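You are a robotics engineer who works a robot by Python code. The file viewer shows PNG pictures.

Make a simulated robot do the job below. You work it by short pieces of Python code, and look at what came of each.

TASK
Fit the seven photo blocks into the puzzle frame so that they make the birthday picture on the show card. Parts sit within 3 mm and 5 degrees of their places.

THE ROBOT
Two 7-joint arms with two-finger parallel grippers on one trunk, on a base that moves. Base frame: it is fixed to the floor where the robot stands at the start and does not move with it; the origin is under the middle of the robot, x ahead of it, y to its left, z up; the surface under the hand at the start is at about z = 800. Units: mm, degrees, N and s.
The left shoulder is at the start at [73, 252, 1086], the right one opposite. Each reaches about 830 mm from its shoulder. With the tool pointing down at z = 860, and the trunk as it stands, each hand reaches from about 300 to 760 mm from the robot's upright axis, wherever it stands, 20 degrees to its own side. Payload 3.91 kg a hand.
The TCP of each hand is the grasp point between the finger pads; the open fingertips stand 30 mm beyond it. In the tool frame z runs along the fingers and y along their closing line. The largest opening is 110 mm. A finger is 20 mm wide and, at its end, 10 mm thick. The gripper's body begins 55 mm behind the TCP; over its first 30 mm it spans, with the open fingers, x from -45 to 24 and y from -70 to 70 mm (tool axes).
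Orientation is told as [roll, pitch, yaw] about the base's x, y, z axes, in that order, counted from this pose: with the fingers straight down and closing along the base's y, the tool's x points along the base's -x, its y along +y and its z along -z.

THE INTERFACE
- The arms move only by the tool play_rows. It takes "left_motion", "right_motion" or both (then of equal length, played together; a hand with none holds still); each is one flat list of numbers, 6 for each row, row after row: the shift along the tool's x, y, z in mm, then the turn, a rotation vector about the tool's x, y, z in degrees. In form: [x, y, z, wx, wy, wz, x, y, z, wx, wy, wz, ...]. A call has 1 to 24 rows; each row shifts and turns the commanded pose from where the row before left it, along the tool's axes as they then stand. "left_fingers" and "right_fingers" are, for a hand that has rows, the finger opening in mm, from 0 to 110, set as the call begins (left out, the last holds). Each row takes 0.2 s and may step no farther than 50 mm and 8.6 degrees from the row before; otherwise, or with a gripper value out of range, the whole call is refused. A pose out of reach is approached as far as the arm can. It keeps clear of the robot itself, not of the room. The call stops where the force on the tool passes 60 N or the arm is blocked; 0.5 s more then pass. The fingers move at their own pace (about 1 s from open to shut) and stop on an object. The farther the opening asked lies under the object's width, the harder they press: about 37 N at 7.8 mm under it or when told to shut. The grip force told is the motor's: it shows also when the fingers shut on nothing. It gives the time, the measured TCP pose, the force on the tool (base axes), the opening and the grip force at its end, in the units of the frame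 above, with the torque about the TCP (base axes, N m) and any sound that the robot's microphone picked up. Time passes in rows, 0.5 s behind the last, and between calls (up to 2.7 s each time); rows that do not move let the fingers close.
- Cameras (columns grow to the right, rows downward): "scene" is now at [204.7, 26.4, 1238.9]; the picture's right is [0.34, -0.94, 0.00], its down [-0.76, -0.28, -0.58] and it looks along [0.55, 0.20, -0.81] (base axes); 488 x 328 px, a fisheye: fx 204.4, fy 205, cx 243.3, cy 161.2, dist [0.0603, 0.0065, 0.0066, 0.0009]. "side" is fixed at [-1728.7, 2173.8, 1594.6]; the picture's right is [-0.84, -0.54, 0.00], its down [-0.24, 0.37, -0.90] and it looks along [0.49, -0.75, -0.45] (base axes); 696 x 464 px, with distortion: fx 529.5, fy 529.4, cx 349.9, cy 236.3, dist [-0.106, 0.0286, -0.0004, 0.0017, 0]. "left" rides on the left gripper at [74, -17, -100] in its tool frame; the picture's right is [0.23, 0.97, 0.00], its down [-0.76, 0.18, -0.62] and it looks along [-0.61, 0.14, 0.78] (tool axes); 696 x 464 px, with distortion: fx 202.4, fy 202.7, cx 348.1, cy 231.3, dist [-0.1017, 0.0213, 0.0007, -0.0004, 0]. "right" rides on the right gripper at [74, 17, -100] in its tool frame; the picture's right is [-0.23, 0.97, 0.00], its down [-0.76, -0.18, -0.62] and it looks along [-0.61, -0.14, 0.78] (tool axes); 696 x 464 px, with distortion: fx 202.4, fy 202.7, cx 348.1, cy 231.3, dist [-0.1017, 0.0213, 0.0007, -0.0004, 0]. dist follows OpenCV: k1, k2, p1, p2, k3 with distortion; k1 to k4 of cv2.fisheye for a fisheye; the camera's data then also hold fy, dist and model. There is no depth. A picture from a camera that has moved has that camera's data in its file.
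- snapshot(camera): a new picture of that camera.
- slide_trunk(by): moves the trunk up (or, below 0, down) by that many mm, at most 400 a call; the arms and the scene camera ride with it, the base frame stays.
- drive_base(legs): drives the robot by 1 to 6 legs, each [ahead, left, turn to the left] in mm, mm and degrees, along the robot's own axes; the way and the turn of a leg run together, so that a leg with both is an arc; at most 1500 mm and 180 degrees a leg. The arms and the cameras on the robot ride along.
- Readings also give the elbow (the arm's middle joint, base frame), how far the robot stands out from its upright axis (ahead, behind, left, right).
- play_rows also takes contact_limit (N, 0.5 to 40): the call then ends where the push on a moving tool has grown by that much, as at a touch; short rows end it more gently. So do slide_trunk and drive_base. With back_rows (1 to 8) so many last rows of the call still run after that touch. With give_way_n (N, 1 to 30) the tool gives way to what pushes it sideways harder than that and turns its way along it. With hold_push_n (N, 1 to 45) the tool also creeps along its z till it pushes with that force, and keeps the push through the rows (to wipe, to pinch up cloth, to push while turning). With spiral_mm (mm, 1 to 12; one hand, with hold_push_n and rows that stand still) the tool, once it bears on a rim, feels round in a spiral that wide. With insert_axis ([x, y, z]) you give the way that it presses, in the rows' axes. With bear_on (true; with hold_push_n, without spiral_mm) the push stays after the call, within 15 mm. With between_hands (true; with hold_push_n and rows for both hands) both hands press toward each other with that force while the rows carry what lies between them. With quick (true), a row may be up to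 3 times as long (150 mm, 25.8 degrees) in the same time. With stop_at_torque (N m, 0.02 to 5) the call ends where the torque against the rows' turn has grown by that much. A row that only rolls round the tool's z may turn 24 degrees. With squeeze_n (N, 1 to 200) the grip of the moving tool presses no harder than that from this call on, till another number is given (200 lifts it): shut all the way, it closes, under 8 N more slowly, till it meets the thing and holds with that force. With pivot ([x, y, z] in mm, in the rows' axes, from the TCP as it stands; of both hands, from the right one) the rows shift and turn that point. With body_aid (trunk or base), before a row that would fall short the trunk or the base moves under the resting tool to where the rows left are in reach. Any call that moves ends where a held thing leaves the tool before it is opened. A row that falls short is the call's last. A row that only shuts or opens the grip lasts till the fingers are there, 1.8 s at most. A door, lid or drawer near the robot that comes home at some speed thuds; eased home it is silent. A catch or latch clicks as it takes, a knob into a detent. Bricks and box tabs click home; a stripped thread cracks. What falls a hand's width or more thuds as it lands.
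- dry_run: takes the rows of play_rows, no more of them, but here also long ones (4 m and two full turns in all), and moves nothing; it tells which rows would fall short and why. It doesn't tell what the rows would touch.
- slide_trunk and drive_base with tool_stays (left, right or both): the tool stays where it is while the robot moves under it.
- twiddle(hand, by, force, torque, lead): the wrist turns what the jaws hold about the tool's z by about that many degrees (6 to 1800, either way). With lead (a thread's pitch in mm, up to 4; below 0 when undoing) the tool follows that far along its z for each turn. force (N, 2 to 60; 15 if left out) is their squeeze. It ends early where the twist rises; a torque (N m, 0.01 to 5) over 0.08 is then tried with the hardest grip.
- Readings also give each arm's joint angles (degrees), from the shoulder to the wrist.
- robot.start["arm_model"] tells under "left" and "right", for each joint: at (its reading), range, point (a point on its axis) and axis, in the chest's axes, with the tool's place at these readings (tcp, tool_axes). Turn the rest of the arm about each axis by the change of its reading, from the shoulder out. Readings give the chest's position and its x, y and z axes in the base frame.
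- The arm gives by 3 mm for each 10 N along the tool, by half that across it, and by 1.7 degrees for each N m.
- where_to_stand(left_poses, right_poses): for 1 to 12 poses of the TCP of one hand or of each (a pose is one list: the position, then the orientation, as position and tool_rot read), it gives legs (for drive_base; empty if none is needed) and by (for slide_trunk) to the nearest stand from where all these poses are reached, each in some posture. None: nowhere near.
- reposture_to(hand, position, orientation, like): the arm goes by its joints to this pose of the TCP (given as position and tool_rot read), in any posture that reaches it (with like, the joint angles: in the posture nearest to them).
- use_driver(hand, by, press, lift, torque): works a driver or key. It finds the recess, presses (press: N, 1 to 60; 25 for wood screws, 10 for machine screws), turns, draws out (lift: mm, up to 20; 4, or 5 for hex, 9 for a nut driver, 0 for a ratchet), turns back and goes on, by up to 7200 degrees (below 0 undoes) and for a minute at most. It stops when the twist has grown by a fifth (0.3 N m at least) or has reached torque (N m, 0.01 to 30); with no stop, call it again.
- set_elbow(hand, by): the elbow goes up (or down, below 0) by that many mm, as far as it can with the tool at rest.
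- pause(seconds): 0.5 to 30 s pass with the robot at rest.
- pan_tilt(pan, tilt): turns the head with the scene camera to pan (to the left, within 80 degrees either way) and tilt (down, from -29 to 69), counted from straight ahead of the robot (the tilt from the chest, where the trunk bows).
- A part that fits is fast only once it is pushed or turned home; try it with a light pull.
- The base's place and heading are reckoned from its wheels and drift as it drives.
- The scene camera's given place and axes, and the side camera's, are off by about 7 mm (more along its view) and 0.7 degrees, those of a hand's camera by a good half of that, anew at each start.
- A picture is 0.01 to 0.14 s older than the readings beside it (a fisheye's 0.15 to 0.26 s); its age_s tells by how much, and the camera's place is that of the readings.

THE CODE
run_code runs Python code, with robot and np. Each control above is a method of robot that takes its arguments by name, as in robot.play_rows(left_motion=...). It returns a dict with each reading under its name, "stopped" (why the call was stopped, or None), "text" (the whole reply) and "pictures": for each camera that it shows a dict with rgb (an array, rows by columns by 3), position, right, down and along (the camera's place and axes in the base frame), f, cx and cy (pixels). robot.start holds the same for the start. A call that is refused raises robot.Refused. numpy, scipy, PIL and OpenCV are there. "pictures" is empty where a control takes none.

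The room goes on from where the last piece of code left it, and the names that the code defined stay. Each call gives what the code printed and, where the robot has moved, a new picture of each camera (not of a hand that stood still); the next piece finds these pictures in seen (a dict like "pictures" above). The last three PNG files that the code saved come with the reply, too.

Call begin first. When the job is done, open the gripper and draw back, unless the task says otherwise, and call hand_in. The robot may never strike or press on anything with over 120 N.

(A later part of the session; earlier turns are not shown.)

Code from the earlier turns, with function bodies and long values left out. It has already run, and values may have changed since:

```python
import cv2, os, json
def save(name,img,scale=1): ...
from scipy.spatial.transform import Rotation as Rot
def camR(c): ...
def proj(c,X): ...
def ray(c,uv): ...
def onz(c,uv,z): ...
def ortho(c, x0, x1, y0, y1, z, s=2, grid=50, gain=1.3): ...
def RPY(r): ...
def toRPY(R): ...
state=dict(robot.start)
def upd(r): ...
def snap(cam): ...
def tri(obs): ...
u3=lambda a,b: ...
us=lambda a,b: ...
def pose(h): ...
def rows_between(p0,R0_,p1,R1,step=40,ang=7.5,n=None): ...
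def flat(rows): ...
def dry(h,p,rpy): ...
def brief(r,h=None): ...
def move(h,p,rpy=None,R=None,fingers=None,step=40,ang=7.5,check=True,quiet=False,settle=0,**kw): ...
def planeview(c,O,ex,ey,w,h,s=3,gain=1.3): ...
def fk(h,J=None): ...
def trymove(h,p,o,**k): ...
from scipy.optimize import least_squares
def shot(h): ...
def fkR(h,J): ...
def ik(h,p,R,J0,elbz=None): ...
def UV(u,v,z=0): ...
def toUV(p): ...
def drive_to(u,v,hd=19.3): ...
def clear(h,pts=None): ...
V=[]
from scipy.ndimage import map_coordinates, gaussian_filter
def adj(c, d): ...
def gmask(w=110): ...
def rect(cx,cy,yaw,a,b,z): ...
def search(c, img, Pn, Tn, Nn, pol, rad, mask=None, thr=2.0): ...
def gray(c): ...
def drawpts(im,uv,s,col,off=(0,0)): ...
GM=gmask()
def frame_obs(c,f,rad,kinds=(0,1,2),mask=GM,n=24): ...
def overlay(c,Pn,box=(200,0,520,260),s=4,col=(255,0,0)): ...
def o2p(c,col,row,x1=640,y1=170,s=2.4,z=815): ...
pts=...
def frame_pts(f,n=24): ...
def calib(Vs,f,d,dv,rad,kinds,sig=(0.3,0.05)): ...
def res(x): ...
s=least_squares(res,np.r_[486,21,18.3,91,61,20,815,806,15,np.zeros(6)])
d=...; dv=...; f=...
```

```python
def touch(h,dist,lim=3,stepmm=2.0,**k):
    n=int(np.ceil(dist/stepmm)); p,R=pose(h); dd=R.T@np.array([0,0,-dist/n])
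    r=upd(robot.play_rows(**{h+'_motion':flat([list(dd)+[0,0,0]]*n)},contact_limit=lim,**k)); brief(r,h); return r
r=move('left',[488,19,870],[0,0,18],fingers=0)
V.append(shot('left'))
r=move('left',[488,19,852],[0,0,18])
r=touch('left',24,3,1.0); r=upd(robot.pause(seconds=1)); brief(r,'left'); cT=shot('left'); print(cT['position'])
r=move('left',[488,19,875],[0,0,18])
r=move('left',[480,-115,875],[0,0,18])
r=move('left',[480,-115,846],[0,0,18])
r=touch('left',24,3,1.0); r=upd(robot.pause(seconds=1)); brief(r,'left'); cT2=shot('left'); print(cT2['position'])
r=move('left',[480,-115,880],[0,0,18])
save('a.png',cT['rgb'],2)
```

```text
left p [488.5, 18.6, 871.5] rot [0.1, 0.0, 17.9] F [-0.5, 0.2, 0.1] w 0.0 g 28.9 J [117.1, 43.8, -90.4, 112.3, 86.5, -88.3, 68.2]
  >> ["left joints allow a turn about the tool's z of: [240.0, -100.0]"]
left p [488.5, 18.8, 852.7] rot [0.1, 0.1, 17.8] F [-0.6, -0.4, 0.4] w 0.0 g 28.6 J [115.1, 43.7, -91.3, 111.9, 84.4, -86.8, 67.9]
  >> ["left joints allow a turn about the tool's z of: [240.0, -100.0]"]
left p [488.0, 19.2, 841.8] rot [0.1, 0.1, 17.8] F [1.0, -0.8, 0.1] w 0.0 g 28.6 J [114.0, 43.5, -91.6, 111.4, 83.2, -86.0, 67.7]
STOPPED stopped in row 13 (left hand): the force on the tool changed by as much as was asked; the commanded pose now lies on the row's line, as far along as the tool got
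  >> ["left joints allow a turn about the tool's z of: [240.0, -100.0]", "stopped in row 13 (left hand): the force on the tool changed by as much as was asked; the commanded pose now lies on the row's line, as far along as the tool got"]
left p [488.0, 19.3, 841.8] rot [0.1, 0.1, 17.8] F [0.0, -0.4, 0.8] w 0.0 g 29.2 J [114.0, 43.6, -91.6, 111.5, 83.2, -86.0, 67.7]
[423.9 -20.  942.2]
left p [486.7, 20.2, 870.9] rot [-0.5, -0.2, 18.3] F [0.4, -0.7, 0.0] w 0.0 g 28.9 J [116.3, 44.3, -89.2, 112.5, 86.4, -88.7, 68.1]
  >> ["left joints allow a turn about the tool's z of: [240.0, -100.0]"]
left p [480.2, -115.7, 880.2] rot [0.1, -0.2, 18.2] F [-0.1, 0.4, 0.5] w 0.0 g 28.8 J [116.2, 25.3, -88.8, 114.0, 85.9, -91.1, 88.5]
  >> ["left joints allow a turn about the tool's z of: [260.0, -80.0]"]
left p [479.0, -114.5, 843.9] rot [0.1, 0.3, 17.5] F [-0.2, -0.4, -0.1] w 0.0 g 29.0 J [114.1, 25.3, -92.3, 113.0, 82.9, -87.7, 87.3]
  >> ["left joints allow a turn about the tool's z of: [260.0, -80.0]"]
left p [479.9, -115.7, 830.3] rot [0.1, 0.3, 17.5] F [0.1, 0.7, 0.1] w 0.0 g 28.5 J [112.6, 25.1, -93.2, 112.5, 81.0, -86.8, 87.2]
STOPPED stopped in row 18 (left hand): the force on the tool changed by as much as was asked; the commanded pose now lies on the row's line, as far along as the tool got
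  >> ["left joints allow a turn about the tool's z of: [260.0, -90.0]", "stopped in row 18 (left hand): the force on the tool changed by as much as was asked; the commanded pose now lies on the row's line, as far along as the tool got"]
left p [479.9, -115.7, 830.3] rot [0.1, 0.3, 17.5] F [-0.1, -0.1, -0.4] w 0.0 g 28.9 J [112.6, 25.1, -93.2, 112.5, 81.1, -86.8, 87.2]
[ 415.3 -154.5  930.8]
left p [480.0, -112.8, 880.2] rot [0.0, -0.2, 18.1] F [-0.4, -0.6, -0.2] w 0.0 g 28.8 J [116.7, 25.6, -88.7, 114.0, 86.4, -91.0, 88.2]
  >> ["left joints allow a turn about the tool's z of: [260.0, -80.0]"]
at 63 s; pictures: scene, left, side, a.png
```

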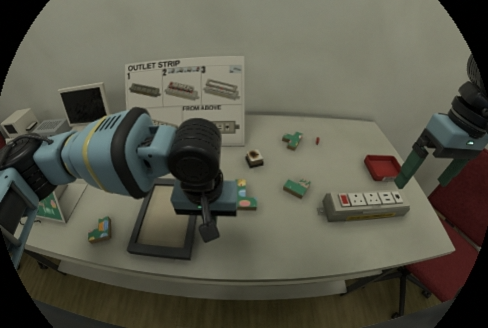

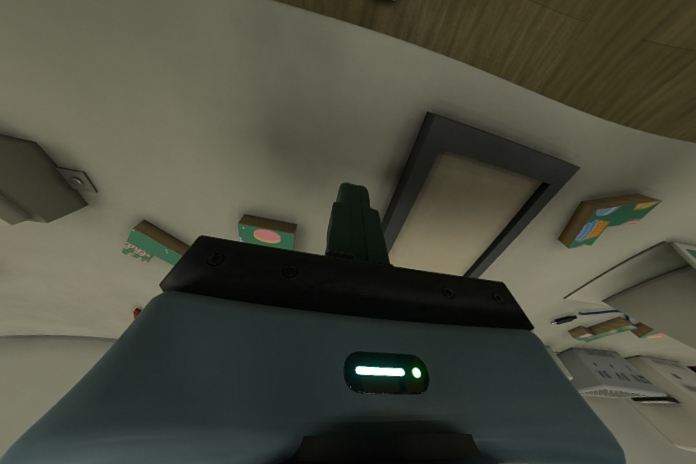

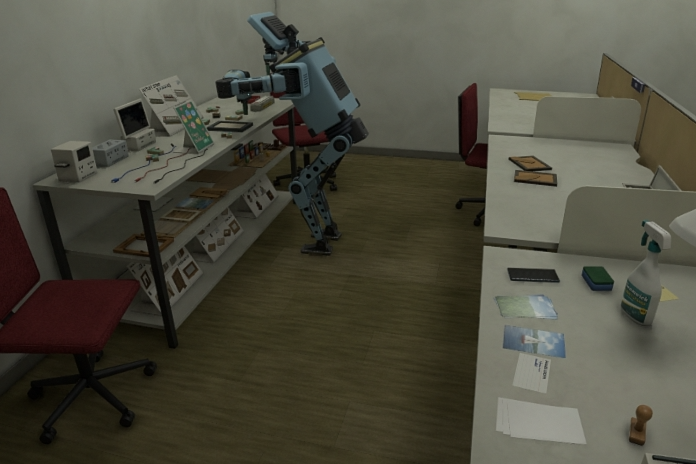

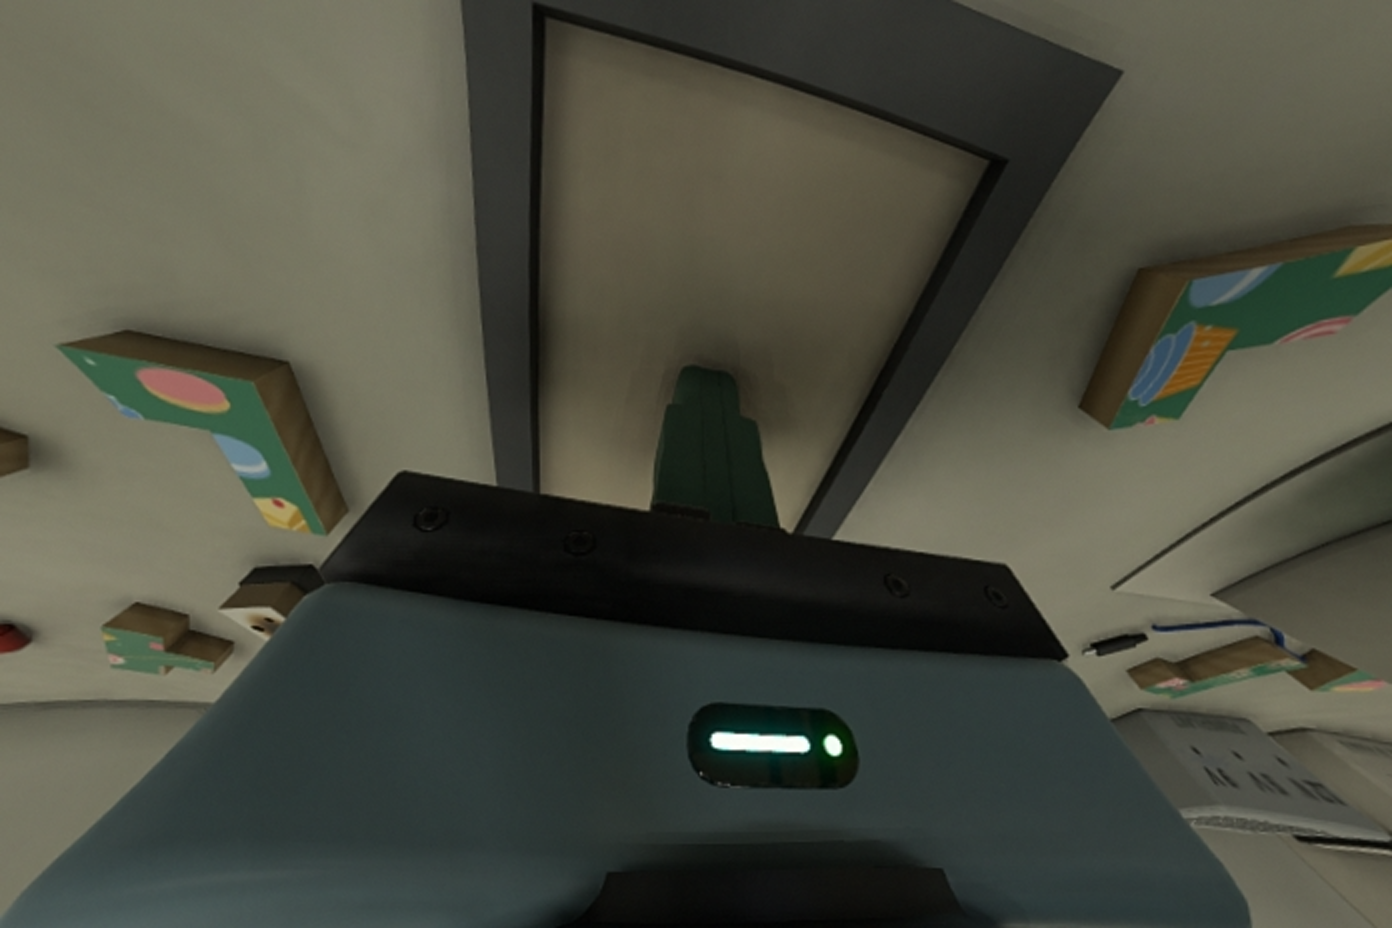

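```python
V.append(cT)
def gmask(w=110):
    m=np.ones((464,696),np.uint8)
    cv2.fillPoly(m,[np.array([(0,463),(140,290),(140,255),(178,222),(360,252),(505,276),(540,325),(695,440),(695,463)])],0)
    return m
def fingerpolys(c,w,pad=1.0):
    out=[]
    for s in(1,-1):
        X=[]
        for z,xx,th in((30,7,7),(20,10,10),(0,10,11),(-50,11,19)):
            for x in(-xx-pad,xx+pad):
                for y in(w/2-pad,w/2+th+pad): X.append([x,s*y,z+pad*(z==30)])
        out.append(np.array(X))
    return out
MT=np.array([73.7,-16.85,-100.4]); MR=np.mean([camR(c)@c['tR'] for c in V],0); U_,_,W_=np.linalg.svd(MR); MR=U_@W_
def toolcam(c,d):
    o=dict(c);o['position']=MT.copy();o['right'],o['down'],o['along']=MR;return adj(o,d)
def fmask(c,w=None):
    m=gmask(); tc=toolcam(c,DL)
    for X in fingerpolys(c,c['w'] if w is None else w):
        cv2.fillPoly(m,[cv2.convexHull(proj(tc,X).round().astype(np.int32))],0)
    return m
DL=d.copy()
def frame_obs(c,f,rad,kinds=(0,1,2),mask=None,n=24):
    Pn,Tn,Nn,K=frame_pts(f,n); pol=np.array([1,1,-1])[K]
    m,nn,ok=search(c,gray(c),Pn,Tn,Nn,pol,rad,fmask(c) if mask is None else mask)
    ok&=((np.array(c['position'])-Pn)*Nn).sum(1)<-15
    ok&=np.isin(K,kinds)
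    return m,nn,ok
dv=np.vstack([dv,np.zeros((2,6))])
for rad,k in[(4,(0,2)),(2,(0,2)),(2,(0,1,2))]:
    f,d,dv=calib(V,f,d,dv,rad,k,(.7,.1)); print(f.round(2),d.round(2))
print(dv.round(2)); DL=d.copy()
ims=[]
for c in(V[0],cT):
    im=cv2.resize(np.clip(c['rgb'][140:300,170:520]*2.2,0,255).astype(np.uint8),None,fx=4,fy=4,interpolation=cv2.INTER_CUBIC)
    tc=toolcam(c,DL)
    for X in fingerpolys(c,c['w'],0):
        for q in proj(tc,X): cv2.circle(im,(int((q[0]-170+.5)*4),int((q[1]-140+.5)*4)),3,(255,0,0),-1)
    ims.append(im)
save('a.png',ims[0]);save('b.png',ims[1])
```

```text
n 1333 med 0.06 rms 0.102
[488.23  19.05  17.6   89.34  59.5   21.81 818.83 811.64  15.91] [-2.42  2.37  2.33  0.31  0.01 -0.42]
n 1336 med 0.059 rms 0.095
[488.24  19.06  17.61  89.34  59.51  21.81 818.83 811.65  15.91] [-2.42  2.38  2.33  0.31  0.01 -0.42]
n 2040 med 0.121 rms 0.204
[488.33  19.07  17.79  89.85  59.99  21.17 819.08 810.25  15.29] [-2.63  2.75  2.6   0.2  -0.1  -0.26]
[[-0.14  0.15 -0.41  0.03  0.02  0.04]
 [ 1.12  0.15 -0.32  0.01 -0.01  0.05]
 [-0.1   0.1   0.04  0.04 -0.02 -0.05]
 [-0.6  -0.8   0.53 -0.05  0.03 -0.08]
 [-0.43 -0.19 -0.79  0.07 -0.01  0.13]
 [-0.5  -0.81  0.36  0.09 -0.11 -0.04]
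 [-0.08  0.21  1.   -0.03  0.05 -0.09]
 [ 0.38  0.95 -0.3  -0.01  0.01  0.  ]
 [ 0.28  0.32 -0.04 -0.15  0.03  0.03]]
at 63 s; pictures: a.png, b.png
```

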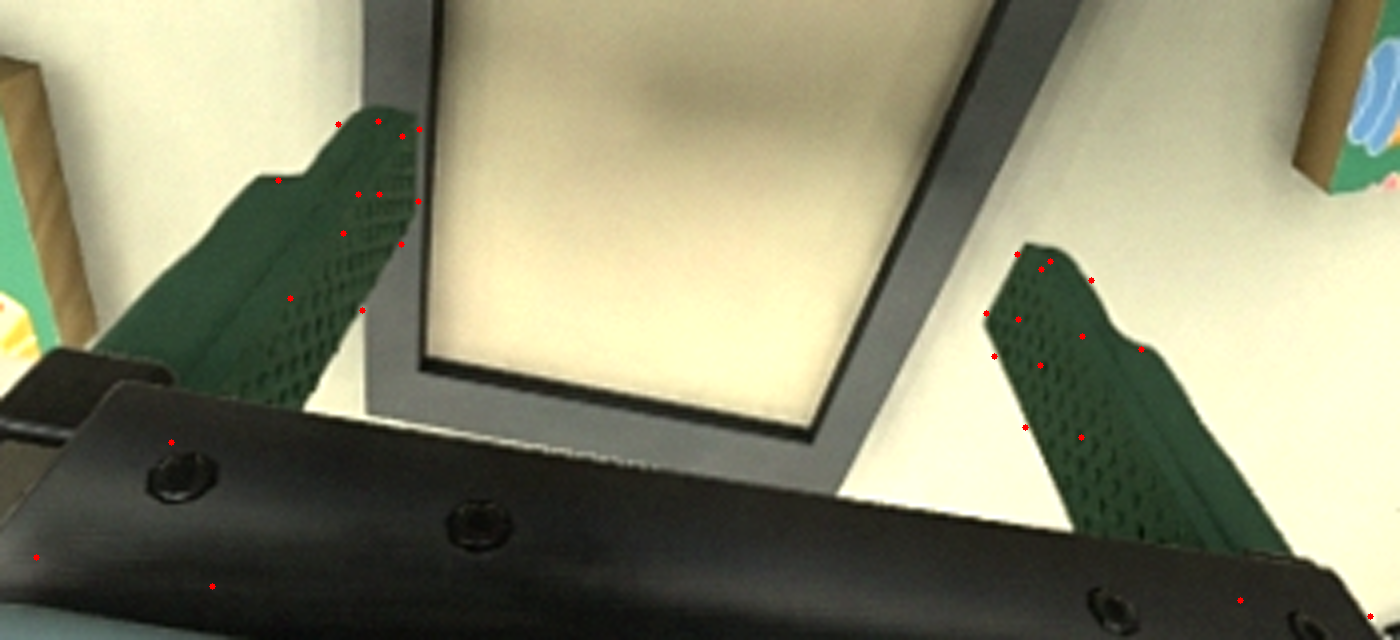

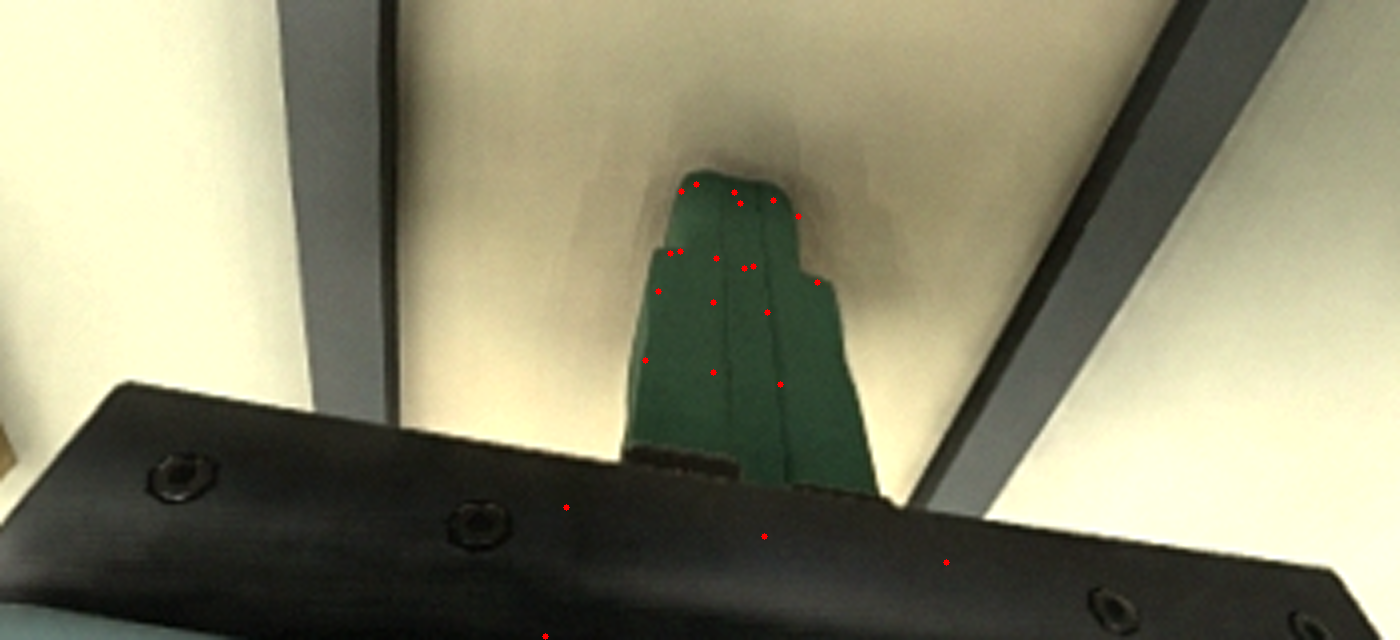

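```python
for rad,k in[(2,(0,2))]*2:
    f,d,dv=calib(V,f,d,dv,rad,k,(.7,.1)); print(f.round(2),d.round(2))
DL=d.copy(); FR=f.copy()
def fingerpolys(c,w,pad=1.0):
    out=[]
    for s in(1,-1):
        X=[]
        for z,xx,th in((30,10,7),(20,10,10),(2,10,16),(-50,11,19)):
            for x in(-xx-pad,xx+pad):
                for y in(w/2-pad,w/2+th+pad): X.append([x,s*y,z+pad*(z==30)])
        out.append(np.array(X))
    return out
CELLS=dict(A=[(0,0),(0,1),(1,0)],B=[(0,2),(0,3),(1,3),(2,3)],C=[(1,1),(1,2),(2,2)],D=[(2,0),(2,1),(3,0),(4,0)],E=[(4,1),(5,0),(5,1)],F=[(4,3),(5,2),(5,3)],G=[(3,1),(3,2),(3,3),(4,2)])
def cellc(r,c): return np.array([2.5-r,1.5-c])
CEN={k:np.mean([cellc(*x) for x in v],0) for k,v in CELLS.items()}
def outline(k):
    # CCW corner list in cell units about the centroid, and the inward shift of each corner for a unit gap
    E={}
    for r,c in CELLS[k]:
        m=cellc(r,c); q=[tuple(m+np.array(o)) for o in((.5,.5),(-.5,.5),(-.5,-.5),(.5,-.5))]
        for i in range(4):
            a,b=q[i],q[(i+1)%4]
            if (b,a) in E: del E[(b,a)]
            else: E[(a,b)]=1
    nx={a:b for a,b in E}; a0=next(iter(nx)); L=[a0]
    while nx[L[-1]]!=a0: L.append(nx[L[-1]])
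    L=np.array(L); n=len(L); out=[];sh=[]
    for i in range(n):
        d0=L[i]-L[i-1];d1=L[(i+1)%n]-L[i]
        if abs(d0[0]*d1[1]-d0[1]*d1[0])>.1: out.append(L[i]-CEN[k]); sh.append(np.array([-d0[1],d0[0]])+np.array([-d1[1],d1[0]]))
    return np.array(out),np.array(sh)
OUT={k:outline(k) for k in CELLS}
SH=dict(s=29.6,g=0.4,h=20.)
def Rz(a): return Rot.from_euler('z',a,degrees=True).as_matrix()
def bpts(k,s=None,g=None,per=10):
    s=s or SH['s']; g=SH['g'] if g is None else g
    o,sh=OUT[k]; q=o*s+sh*g; Pn=[];Tn=[];I=[]
    for i in range(len(q)):
        dd=q[(i+1)%len(q)]-q[i]; L=int(round(np.linalg.norm(o[(i+1)%len(q)]-o[i]))); t=np.linspace(.1/L,1-.1/L,per*L)[:,None]
        Pn.append(q[i]+t*dd);Tn.append(np.tile(dd/np.linalg.norm(dd),(len(t),1)));I+=[i]*len(t)
    Pn=np.vstack(Pn);Tn=np.vstack(Tn);z=np.zeros((len(Pn),1))
    return np.c_[Pn,z],np.c_[Tn,z],np.c_[Tn[:,1],-Tn[:,0],z],np.array(I)
def green(c):
    im=c['rgb'].astype(float); return gaussian_filter(im[...,1]-im[...,0],.6)
def bobs(c,k,p,R,rad,thr=4,mask=None):
    Pn,Tn,Nn,I=bpts(k)
    return search(c,green(c),Pn@R.T+p,Tn@R.T,Nn@R.T,-np.ones(len(Pn)),rad,fmask(c) if mask is None else mask,thr)
def rob(o,s=.4): return np.sign(o)*s*np.sqrt(2*np.log1p((o/s)**2/2))
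def fitblock(cs,k,x,z=820.3,rads=(5,3,2),free=(),verbose=True):
    x=np.r_[x[:3],z,SH['s'],SH['g'],0,0].astype(float); idx=[0,1,2]+list(free)
    def Rm(y): return Rot.from_euler('xyz',[y[6],y[7],y[2]],degrees=True).as_matrix()
    for rad in rads:
        obs=[bobs(c,k,x[[0,1,3]],Rm(x),rad) for c in cs]
        def res(v):
            y=x.copy();y[idx]=v;Pw=bpts(k,y[4],y[5])[0]@Rm(y).T+y[[0,1,3]]
            return rob(np.concatenate([((proj(c,Pw[ok])-m[ok])*nn[ok]).sum(1) for c,(m,nn,ok) in zip(cs,obs)]),max(.4,rad/5))
        s=least_squares(res,x[idx]); x[idx]=s.x
    if verbose: print(k,x.round(2),'n',len(s.fun),'med',np.median(np.abs(s.fun)).round(2))
    return x
VC=[adj(c,DL+dv[i]) for i,c in enumerate(V)]
def showblock(c,k,x,z=None,half=60,s=4):
    z=x[3] if z is None else z
    im=ortho(c,x[0]-half,x[0]+half,x[1]-half,x[1]+half,z,s,0)
    Pw=bpts(k)[0]@Rz(x[2]).T+np.array([x[0],x[1],z])
    for q in Pw: cv2.circle(im,(int((x[1]+half-q[1])*s),int((x[0]+half-q[0])*s)),1,(255,0,0),-1)
    return im
save('a.png',np.hstack([ortho(VC[4],300,440,100,240,820,4,20),ortho(VC[1],540,680,-210,-70,820,4,20)]))
```

```text
n 1338 med 0.059 rms 0.096
[488.24  19.06  17.6   89.34  59.5   21.81 818.83 811.65  15.92] [-2.41  2.38  2.32  0.31  0.01 -0.42]
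n 1338 med 0.059 rms 0.095
[488.24  19.06  17.6   89.34  59.5   21.81 818.84 811.65  15.91] [-2.42  2.39  2.32  0.31  0.01 -0.42]
at 63 s; pictures: a.png
```

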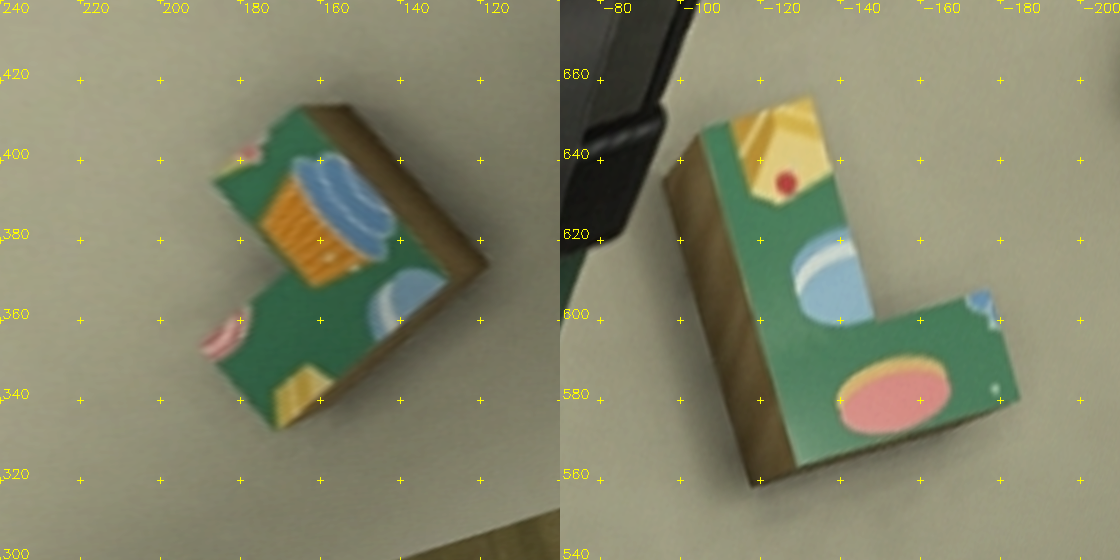

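```python
def init(k,rc,xy,yaw):
    q=(np.array([3-rc[0],2-rc[1]])-CEN[k])*SH['s']; return np.r_[np.array(xy)-Rz(yaw)[:2,:2]@q,yaw]
BP={}
xC=init('C',(1,1),(413.5,164.5),-50); xB=init('B',(0,4),(563,-129.3),197.3)
BP['C']=fitblock([VC[i] for i in(0,1,4,7,8)],'C',xC,820,(3,2,2),free=(3,4,5))
BP['B']=fitblock([VC[i] for i in(0,1,4,7,8,3)],'B',xB,820,(3,2,2),free=(3,4,5))
# height from the lower edges
for k,vs in(('C',(0,1,4,7,8)),('B',(0,1,4,7,8))):
    x=BP[k];Pn,Tn,Nn,I=bpts(k,x[4],x[5]);R=Rz(x[2]);o=[]
    for i in vs:
        c=VC[i];Pw=Pn@R.T+[x[0],x[1],800.3];m,nn,ok=search(c,gray(c),Pw,Tn@R.T,Nn@R.T,np.ones(len(Pn)),3,fmask(c),4)
        ok&=((c['position']-Pw)*(Nn@R.T)).sum(1)>60
        dz=((proj(c,Pw+[0,0,1])-proj(c,Pw))*nn).sum(1);e=((m-proj(c,Pw))*nn).sum(1)
        print(k,i,ok.sum(),np.median(e[ok]/dz[ok]).round(2)+800.3)
save('a.png',np.hstack([showblock(VC[4],'C',BP['C']),showblock(VC[1],'B',BP['B'])]))
```

```text
C [371.59 163.46 -48.65 817.12  29.57   0.31   0.     0.  ] n 306 med 0.12
B [ 605.85 -142.19  196.35  817.57   29.68    0.25    0.      0.  ] n 381 med 0.11
C 0 20 798.9499999999999
C 1 20 799.0799999999999
C 4 20 798.9699999999999
C 7 20 799.15
C 8 20 799.13
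B 0 45 800.0
B 1 29 799.75
B 4 44 800.06
B 7 43 799.75
B 8 39 799.89
at 63 s; pictures: a.png
```

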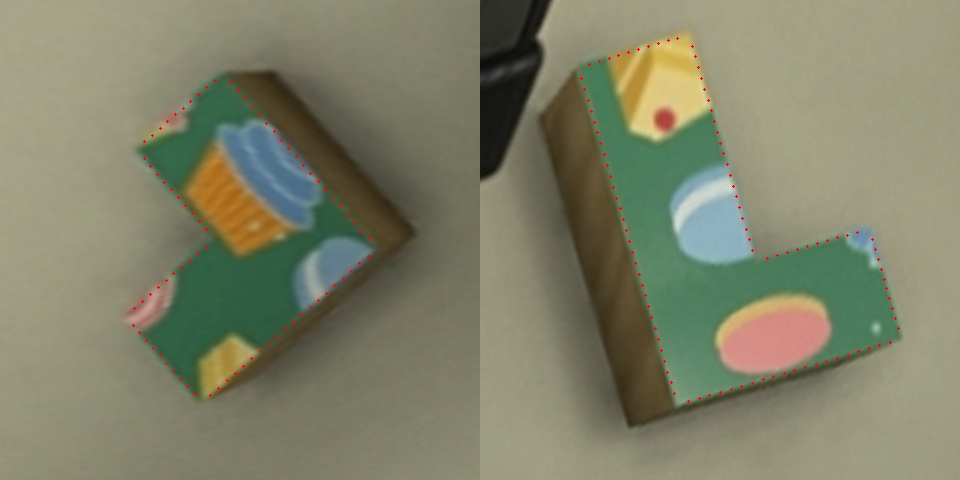

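```python
SH.update(s=29.62,g=0.3,h=18.)
CMD={}
def resync(h): CMD[h]=pose(h)
def blend(h,gain=.3):
    p,R=CMD[h];pm,Rm=pose(h)
    if np.linalg.norm(pm-p)>6: CMD[h]=(pm,Rm);return
    CMD[h]=(p+gain*(pm-p),R@Rot.from_rotvec(gain*Rot.from_matrix(R.T@Rm).as_rotvec()).as_matrix())
def move(h,p,rpy=None,R=None,fingers=None,step=40,ang=7.5,check=True,quiet=False,settle=0,**kw):
    p0,Ra=CMD[h]; p=np.array(p,float)
    R1=R if R is not None else (RPY(rpy) if rpy is not None else Ra)
    rows=rows_between(p0,Ra,p,R1,step,ang)+[[0]*6]*settle
    if check:
        rr=rows if len(rows)<=24 else rows_between(p0,Ra,p,R1,n=24)
        t=robot.dry_run(**{h+'_motion':flat(rr)})['text']
        if 'every row is in reach' not in t:
            print('DRY:',t); raise RuntimeError('not in reach')
    for i in range(0,len(rows),24):
        a={h+'_motion':flat(rows[i:i+24])}
        if fingers is not None: a[h+'_fingers']=fingers
        r=upd(robot.play_rows(**a,**kw))
        if r['stopped']: break
    if r['stopped']: resync(h)
    else: CMD[h]=(p,R1); blend(h)
    if not quiet or r['stopped']: brief(r,h)
    return r
def brief(r,h=None):
    for hh in ([h] if h else ['left','right']):
        print(hh,'p',r[hh+'_position'],'rot',r[hh+'_tool_rot'],'F',r[hh+'_wrist_force'],'w',r[hh+'_width'],'g',r[hh+'_grasp_force'],'J',[int(round(x)) for x in r[hh+'_joint angles']])
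    if r['stopped']: print('   STOPPED',r['stopped'][:110])
    known=('clock','left_','right_','trunk travel','robot x','stands out','chest ','head pan','left joints allow','right joints allow','stopped in row')
    ex=[l for l in r['text'].split('\n') if l.strip() and not l.startswith(known)]
    if ex: print('  >>',ex)
_drive_to=drive_to
def drive_to(u,v,hd=19.3):
    r=_drive_to(u,v,hd); resync('left');resync('right'); return r
resync('left');resync('right')
move('left',UV(440,-322+200,1080),[0,0,19.3],fingers=110)
drive_to(-180,-322)
drive_to(-180,330)
print(toUV(state['left_position']),toUV(state['left_elbow']),toUV(state['right_position']),clear('left'),clear('right'))
```

```text
left p [457.8, 29.9, 1079.1] rot [0.0, 0.3, 19.5] F [0.2, 0.0, 0.1] w 109.7 g 0.0 J [142, 45, -84, 109, 112, -105, 69]
base [-62.3, -358.9, 18.7] [-177.4 -318.1] None
base [-282.0, 259.1, 18.5] [-180.5  337.7] None
[270.1 536.5] [136.9 796. ] [215.    1.4] [601, 388, 304] [588, 402, 325]
at 74 s; pictures: scene, right, left, side
```

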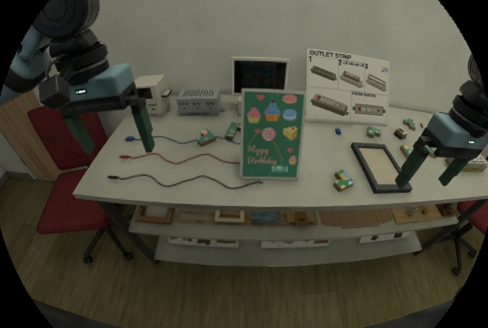

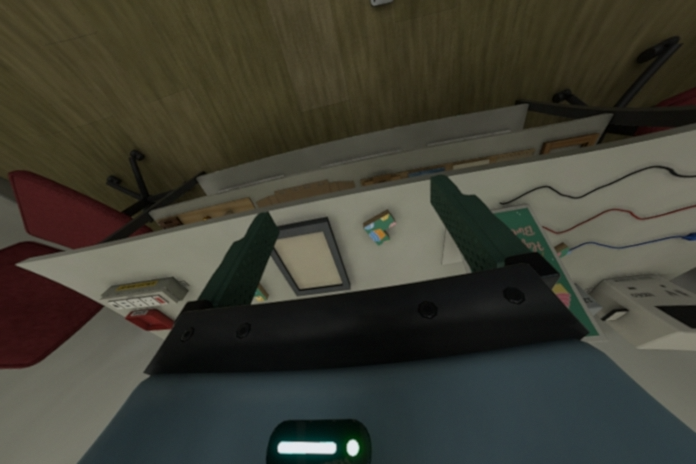

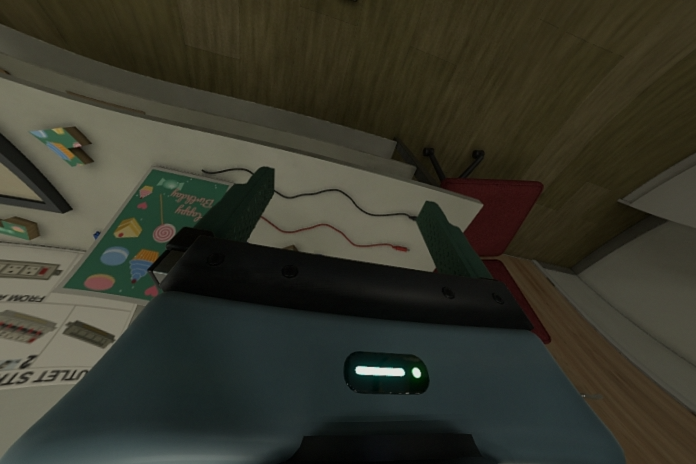

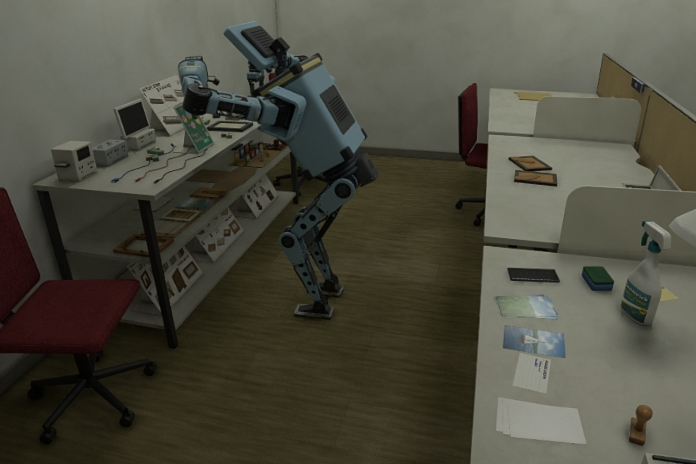

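```python
drive_to(0,345)
move('left',UV(570,520,1000),[0,0,19.3]); print(toUV(state['left_elbow']),state['left_elbow'][2],clear('left'),clear('right'))
def look(h='left'):
    c=shot(h); return adj(c,DL if h=='left' else DR)
c1=look()
move('left',UV(600,490,910),[0,8,19.3]); print(toUV(state['left_elbow']),state['left_elbow'][2],clear('left'))
c2=look()
save('a.png',ortho(c2,320,560,480,760,818,4,20))
save('b.png',ortho(c1,200,700,300,800,818,2,50))
```

```text
base [-116.3, 320.0, 18.5] [ -4.  340.5] None
left p [366.3, 678.8, 1001.2] rot [0.0, 0.2, 19.6] F [0.3, 0.0, 0.6] w 109.7 g 0.0 J [132, 32, -89, 84, 99, -98, 53]
[365.5 744.7] 1140.4 [434, 239, 177] [442, 297, 209]
left p [405.0, 663.0, 912.4] rot [0.1, 8.0, 19.4] F [-0.2, 0.5, 0.1] w 109.7 g 0.2 J [123, 22, -92, 67, 98, -96, 46]
[392.4 690.8] 1100.3 [367, 193, 173]
at 78 s; pictures: scene, right, left, side, a.png, b.png
```

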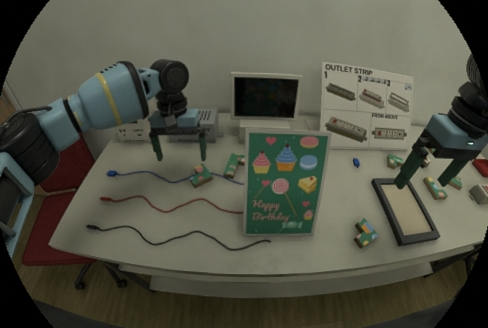

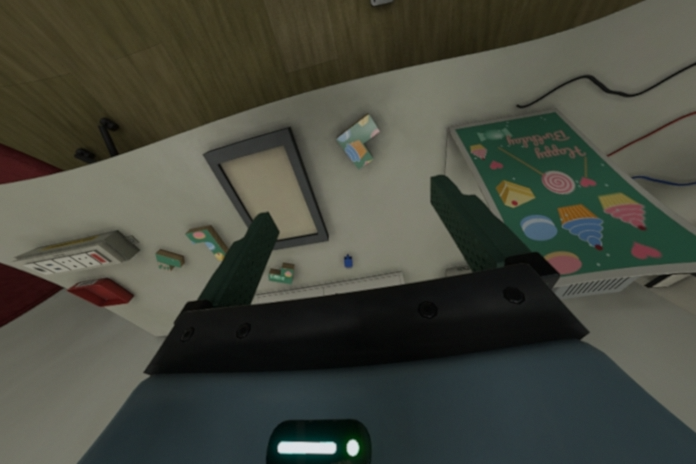

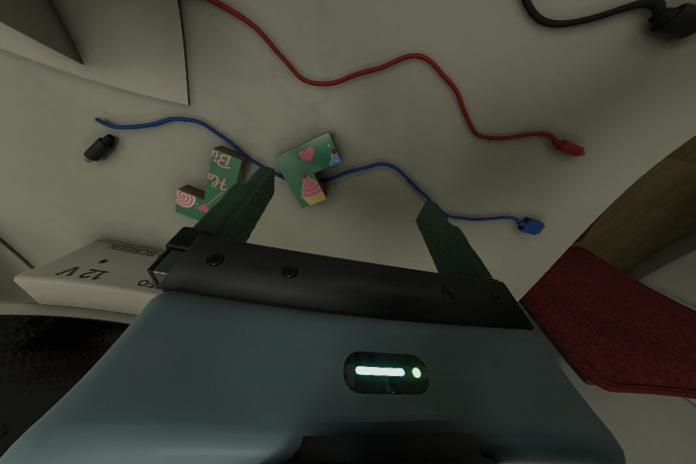

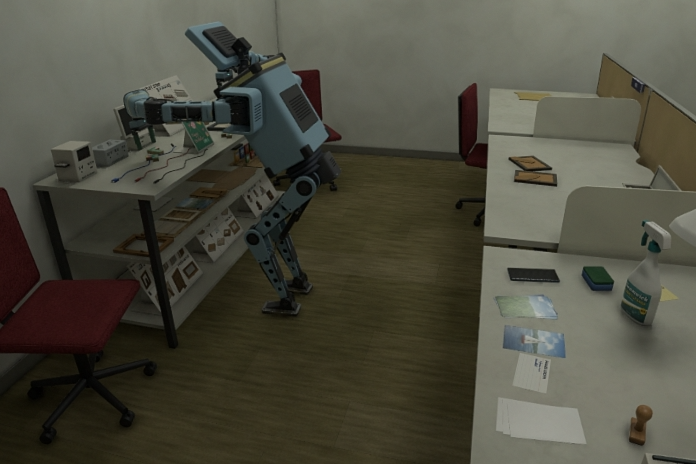

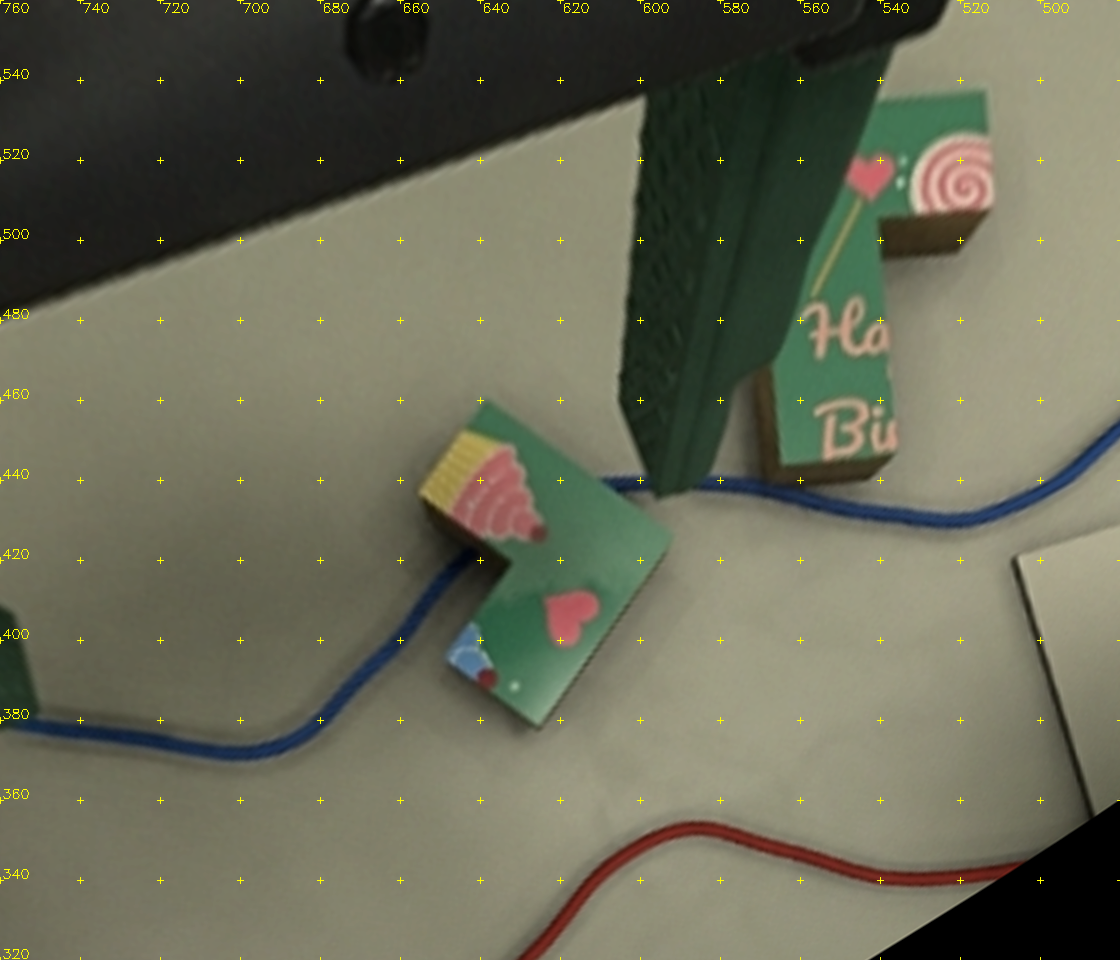

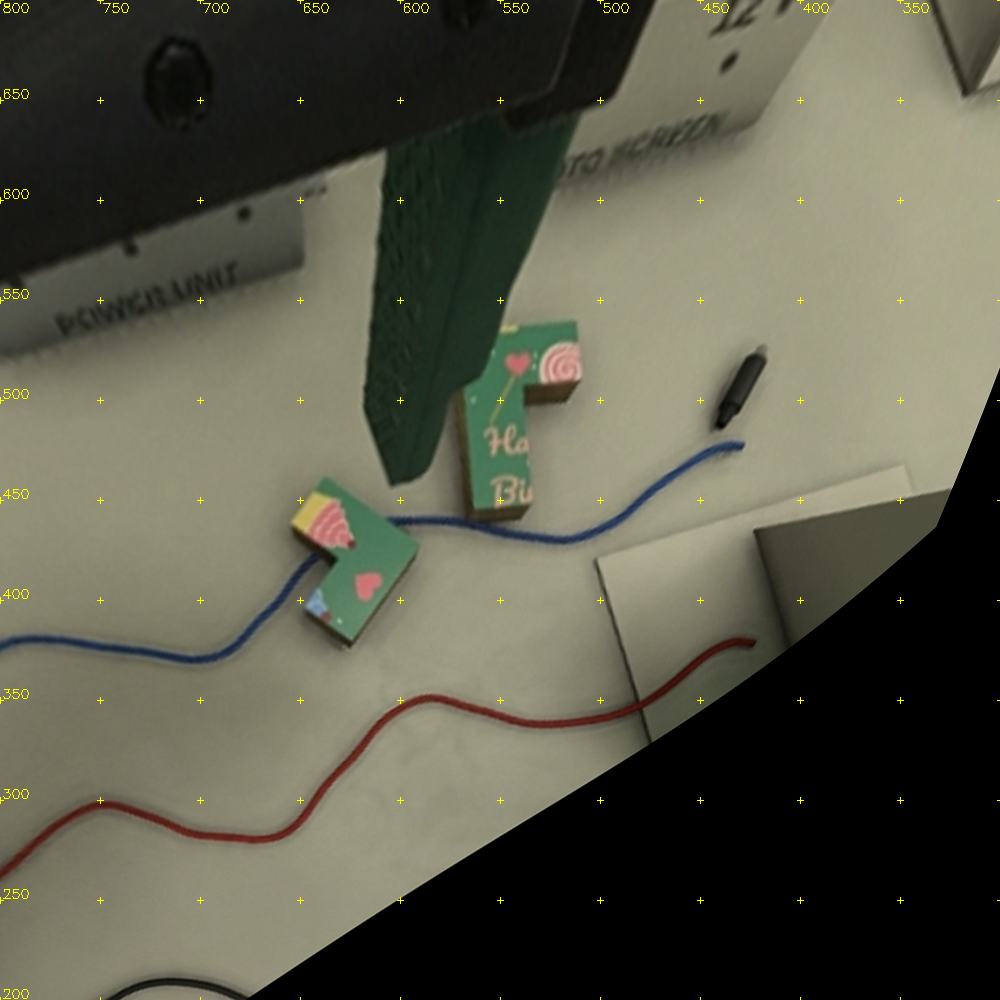

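```python
BP['A']=fitblock([c1,c2],'A',init('A',(0,0),(425.5,592),-125.2),818,(3,2,2),free=(3,6,7))
BP['D']=fitblock([c1,c2],'D',init('D',(2,2),(537.25,513.75),5),818,(3,2,2),free=(3,))
def Rblk(x): return Rot.from_euler('xyz',[x[6],x[7],x[2]],degrees=True).as_matrix()
def gpoint(k,x,rc):
    q=np.r_[(cellc(*rc)-CEN[k])*SH['s'],0]; return x[[0,1,3]]+Rblk(x)@q
print(gpoint('A',BP['A'],(0,.5)),gpoint('A',BP['A'],(1,0)),gpoint('D',BP['D'],(3,0)),toUV(gpoint('D',BP['D'],(3,0))))
print('foot corner',toUV([420,506]))
save('a.png',np.hstack([showblock(c2,'A',BP['A']),showblock(c2,'D',BP['D'])]))
```

```text
A [ 420.16  624.96 -125.65  820.34   29.62    0.3    -1.32   -1.25] n 124 med 0.24
D [503.91 543.78   4.22 811.03  29.62   0.3    0.     0.  ] n 85 med 0.48
[410.39618205 619.81722895 820.67072366] [439.68315643 635.24375361 819.68281244] [495.97663219 550.62304551 811.02825384] [650.1 355.8]
foot corner [563.6 338.7]
Traceback (most recent call last):
  File "code24", line 9, in <module>
    save('a.png',np.hstack([showblock(c2,'A',BP['A']),showblock(c2,'D',BP['D'])]))
                 ~~~~~~~~~^^^^^^^^^^^^^^^^^^^^^^^^^^^^^^^^^^^^^^^^^^^^^^^^^^^^^^^
ValueError: all the input array dimensions except for the concatenation axis must match exactly, but along dimension 0, the array at index 0 has size 480 and the array at index 1 has size 479
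at 78 s; pictures: none, as the robot has not moved
```

```python
def showblock(c,k,x,z=None,half=60,s=4):
    z=x[3] if z is None else z; x0=round(x[0]);y0=round(x[1])
    im=ortho(c,x0-half,x0+half,y0-half,y0+half,z,s,0)
    Pw=bpts(k)[0]@Rz(x[2]).T+np.array([x[0],x[1],z])
    for q in Pw: cv2.circle(im,(int((y0+half-q[1])*s),int((x0+half-q[0])*s)),1,(255,0,0),-1)
    return im
g=gpoint('A',BP['A'],(.5,.12)); yawA=BP['A'][2]+90
move('left',[g[0],g[1],900],[0,0,yawA],fingers=78)
move('left',[g[0],g[1],868],[0,0,yawA],settle=1); print(clear('left'))
c3=look()
BP['A']=fitblock([c3,c2],'A',BP['A'],820.3,(3,2,2),free=(3,6,7))
BP['D']=fitblock([c3,c2,c1],'D',init('D',(2,2),(537.25,513.75),5),818,(3,2,2))
save('a.png',np.hstack([showblock(c3,'A',BP['A']),showblock(c3,'D',BP['D'])]))
```

```text
left p [426.4, 625.4, 897.1] rot [-0.1, 0.0, -35.9] F [-0.5, 0.0, -0.5] w 77.8 g 0.0 J [121, 19, -92, 70, 91, -89, -4]
left p [429.3, 625.8, 867.0] rot [0.1, 0.0, -35.7] F [-0.6, 0.3, 0.8] w 77.8 g 0.0 J [118, 19, -92, 69, 89, -86, -4]
[344, 139, 137]
A [ 420.4   625.01 -125.98  818.78   29.62    0.3    -0.79   -0.53] n 123 med 0.1
D [497.45 546.99   4.99 818.    29.62   0.3    0.     0.  ] n 99 med 0.57
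at 81 s; pictures: scene, left, side, a.png
```

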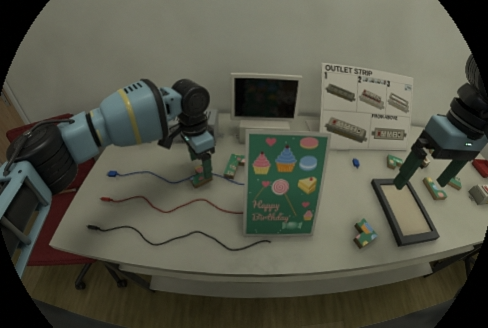

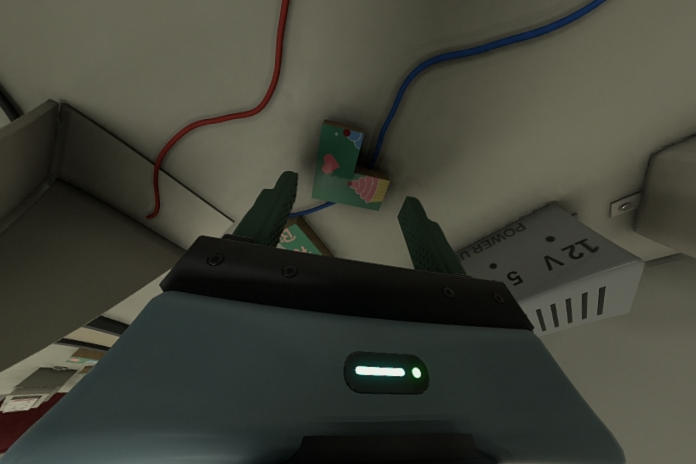

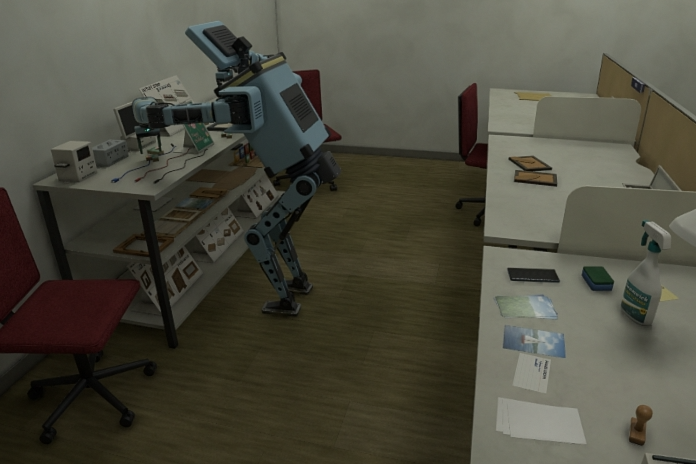

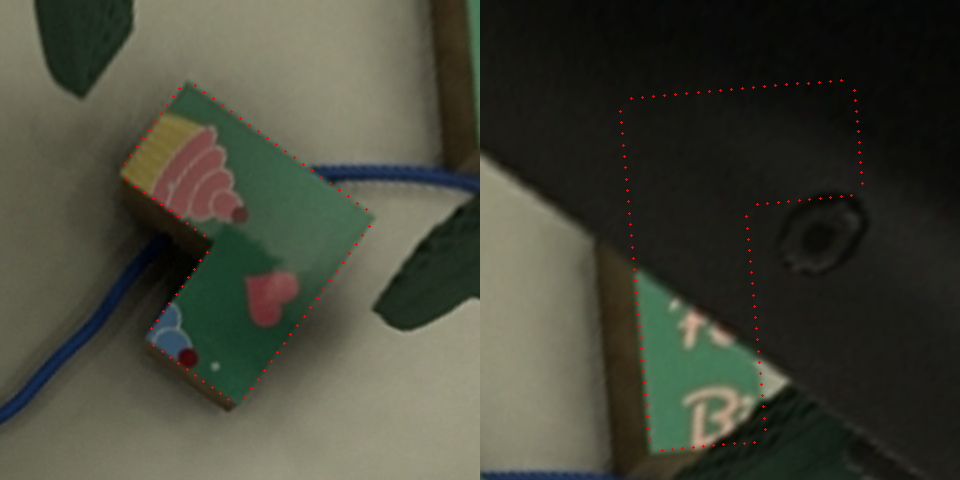

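```python
def grip(h,w,n=6,**k):
    r=upd(robot.play_rows(**{h+'_motion':[0.]*6*n,h+'_fingers':w},**k)); brief(r,h); return r
g=gpoint('A',BP['A'],(.5,.12)); yawA=BP['A'][2]+90
r=move('left',[g[0],g[1],838.5],[0,0,yawA],step=4,contact_limit=4)
if not r['stopped']:
    grip('left',0)
    move('left',[g[0],g[1],865],[0,0,yawA],step=6)
c4=look(); save('a.png',np.clip(c4['rgb'][40:300,150:550]*1.6,0,255),3)
```

```text
left p [427.9, 628.8, 838.7] rot [0.1, -0.1, -36.0] F [0.2, 0.3, 0.5] w 77.8 g 0.1 J [116, 19, -93, 69, 87, -84, -5]
left p [427.8, 628.7, 838.7] rot [0.1, -0.1, -36.0] F [-0.5, -0.2, -0.2] w 58.3 g 37.4 J [116, 19, -93, 69, 87, -84, -5]
left p [429.0, 626.3, 867.2] rot [0.1, -0.1, -36.0] F [0.5, -0.2, -0.3] w 58.3 g 37.2 J [118, 19, -93, 69, 89, -86, -4]
at 86 s; pictures: scene, left, side, a.png
```

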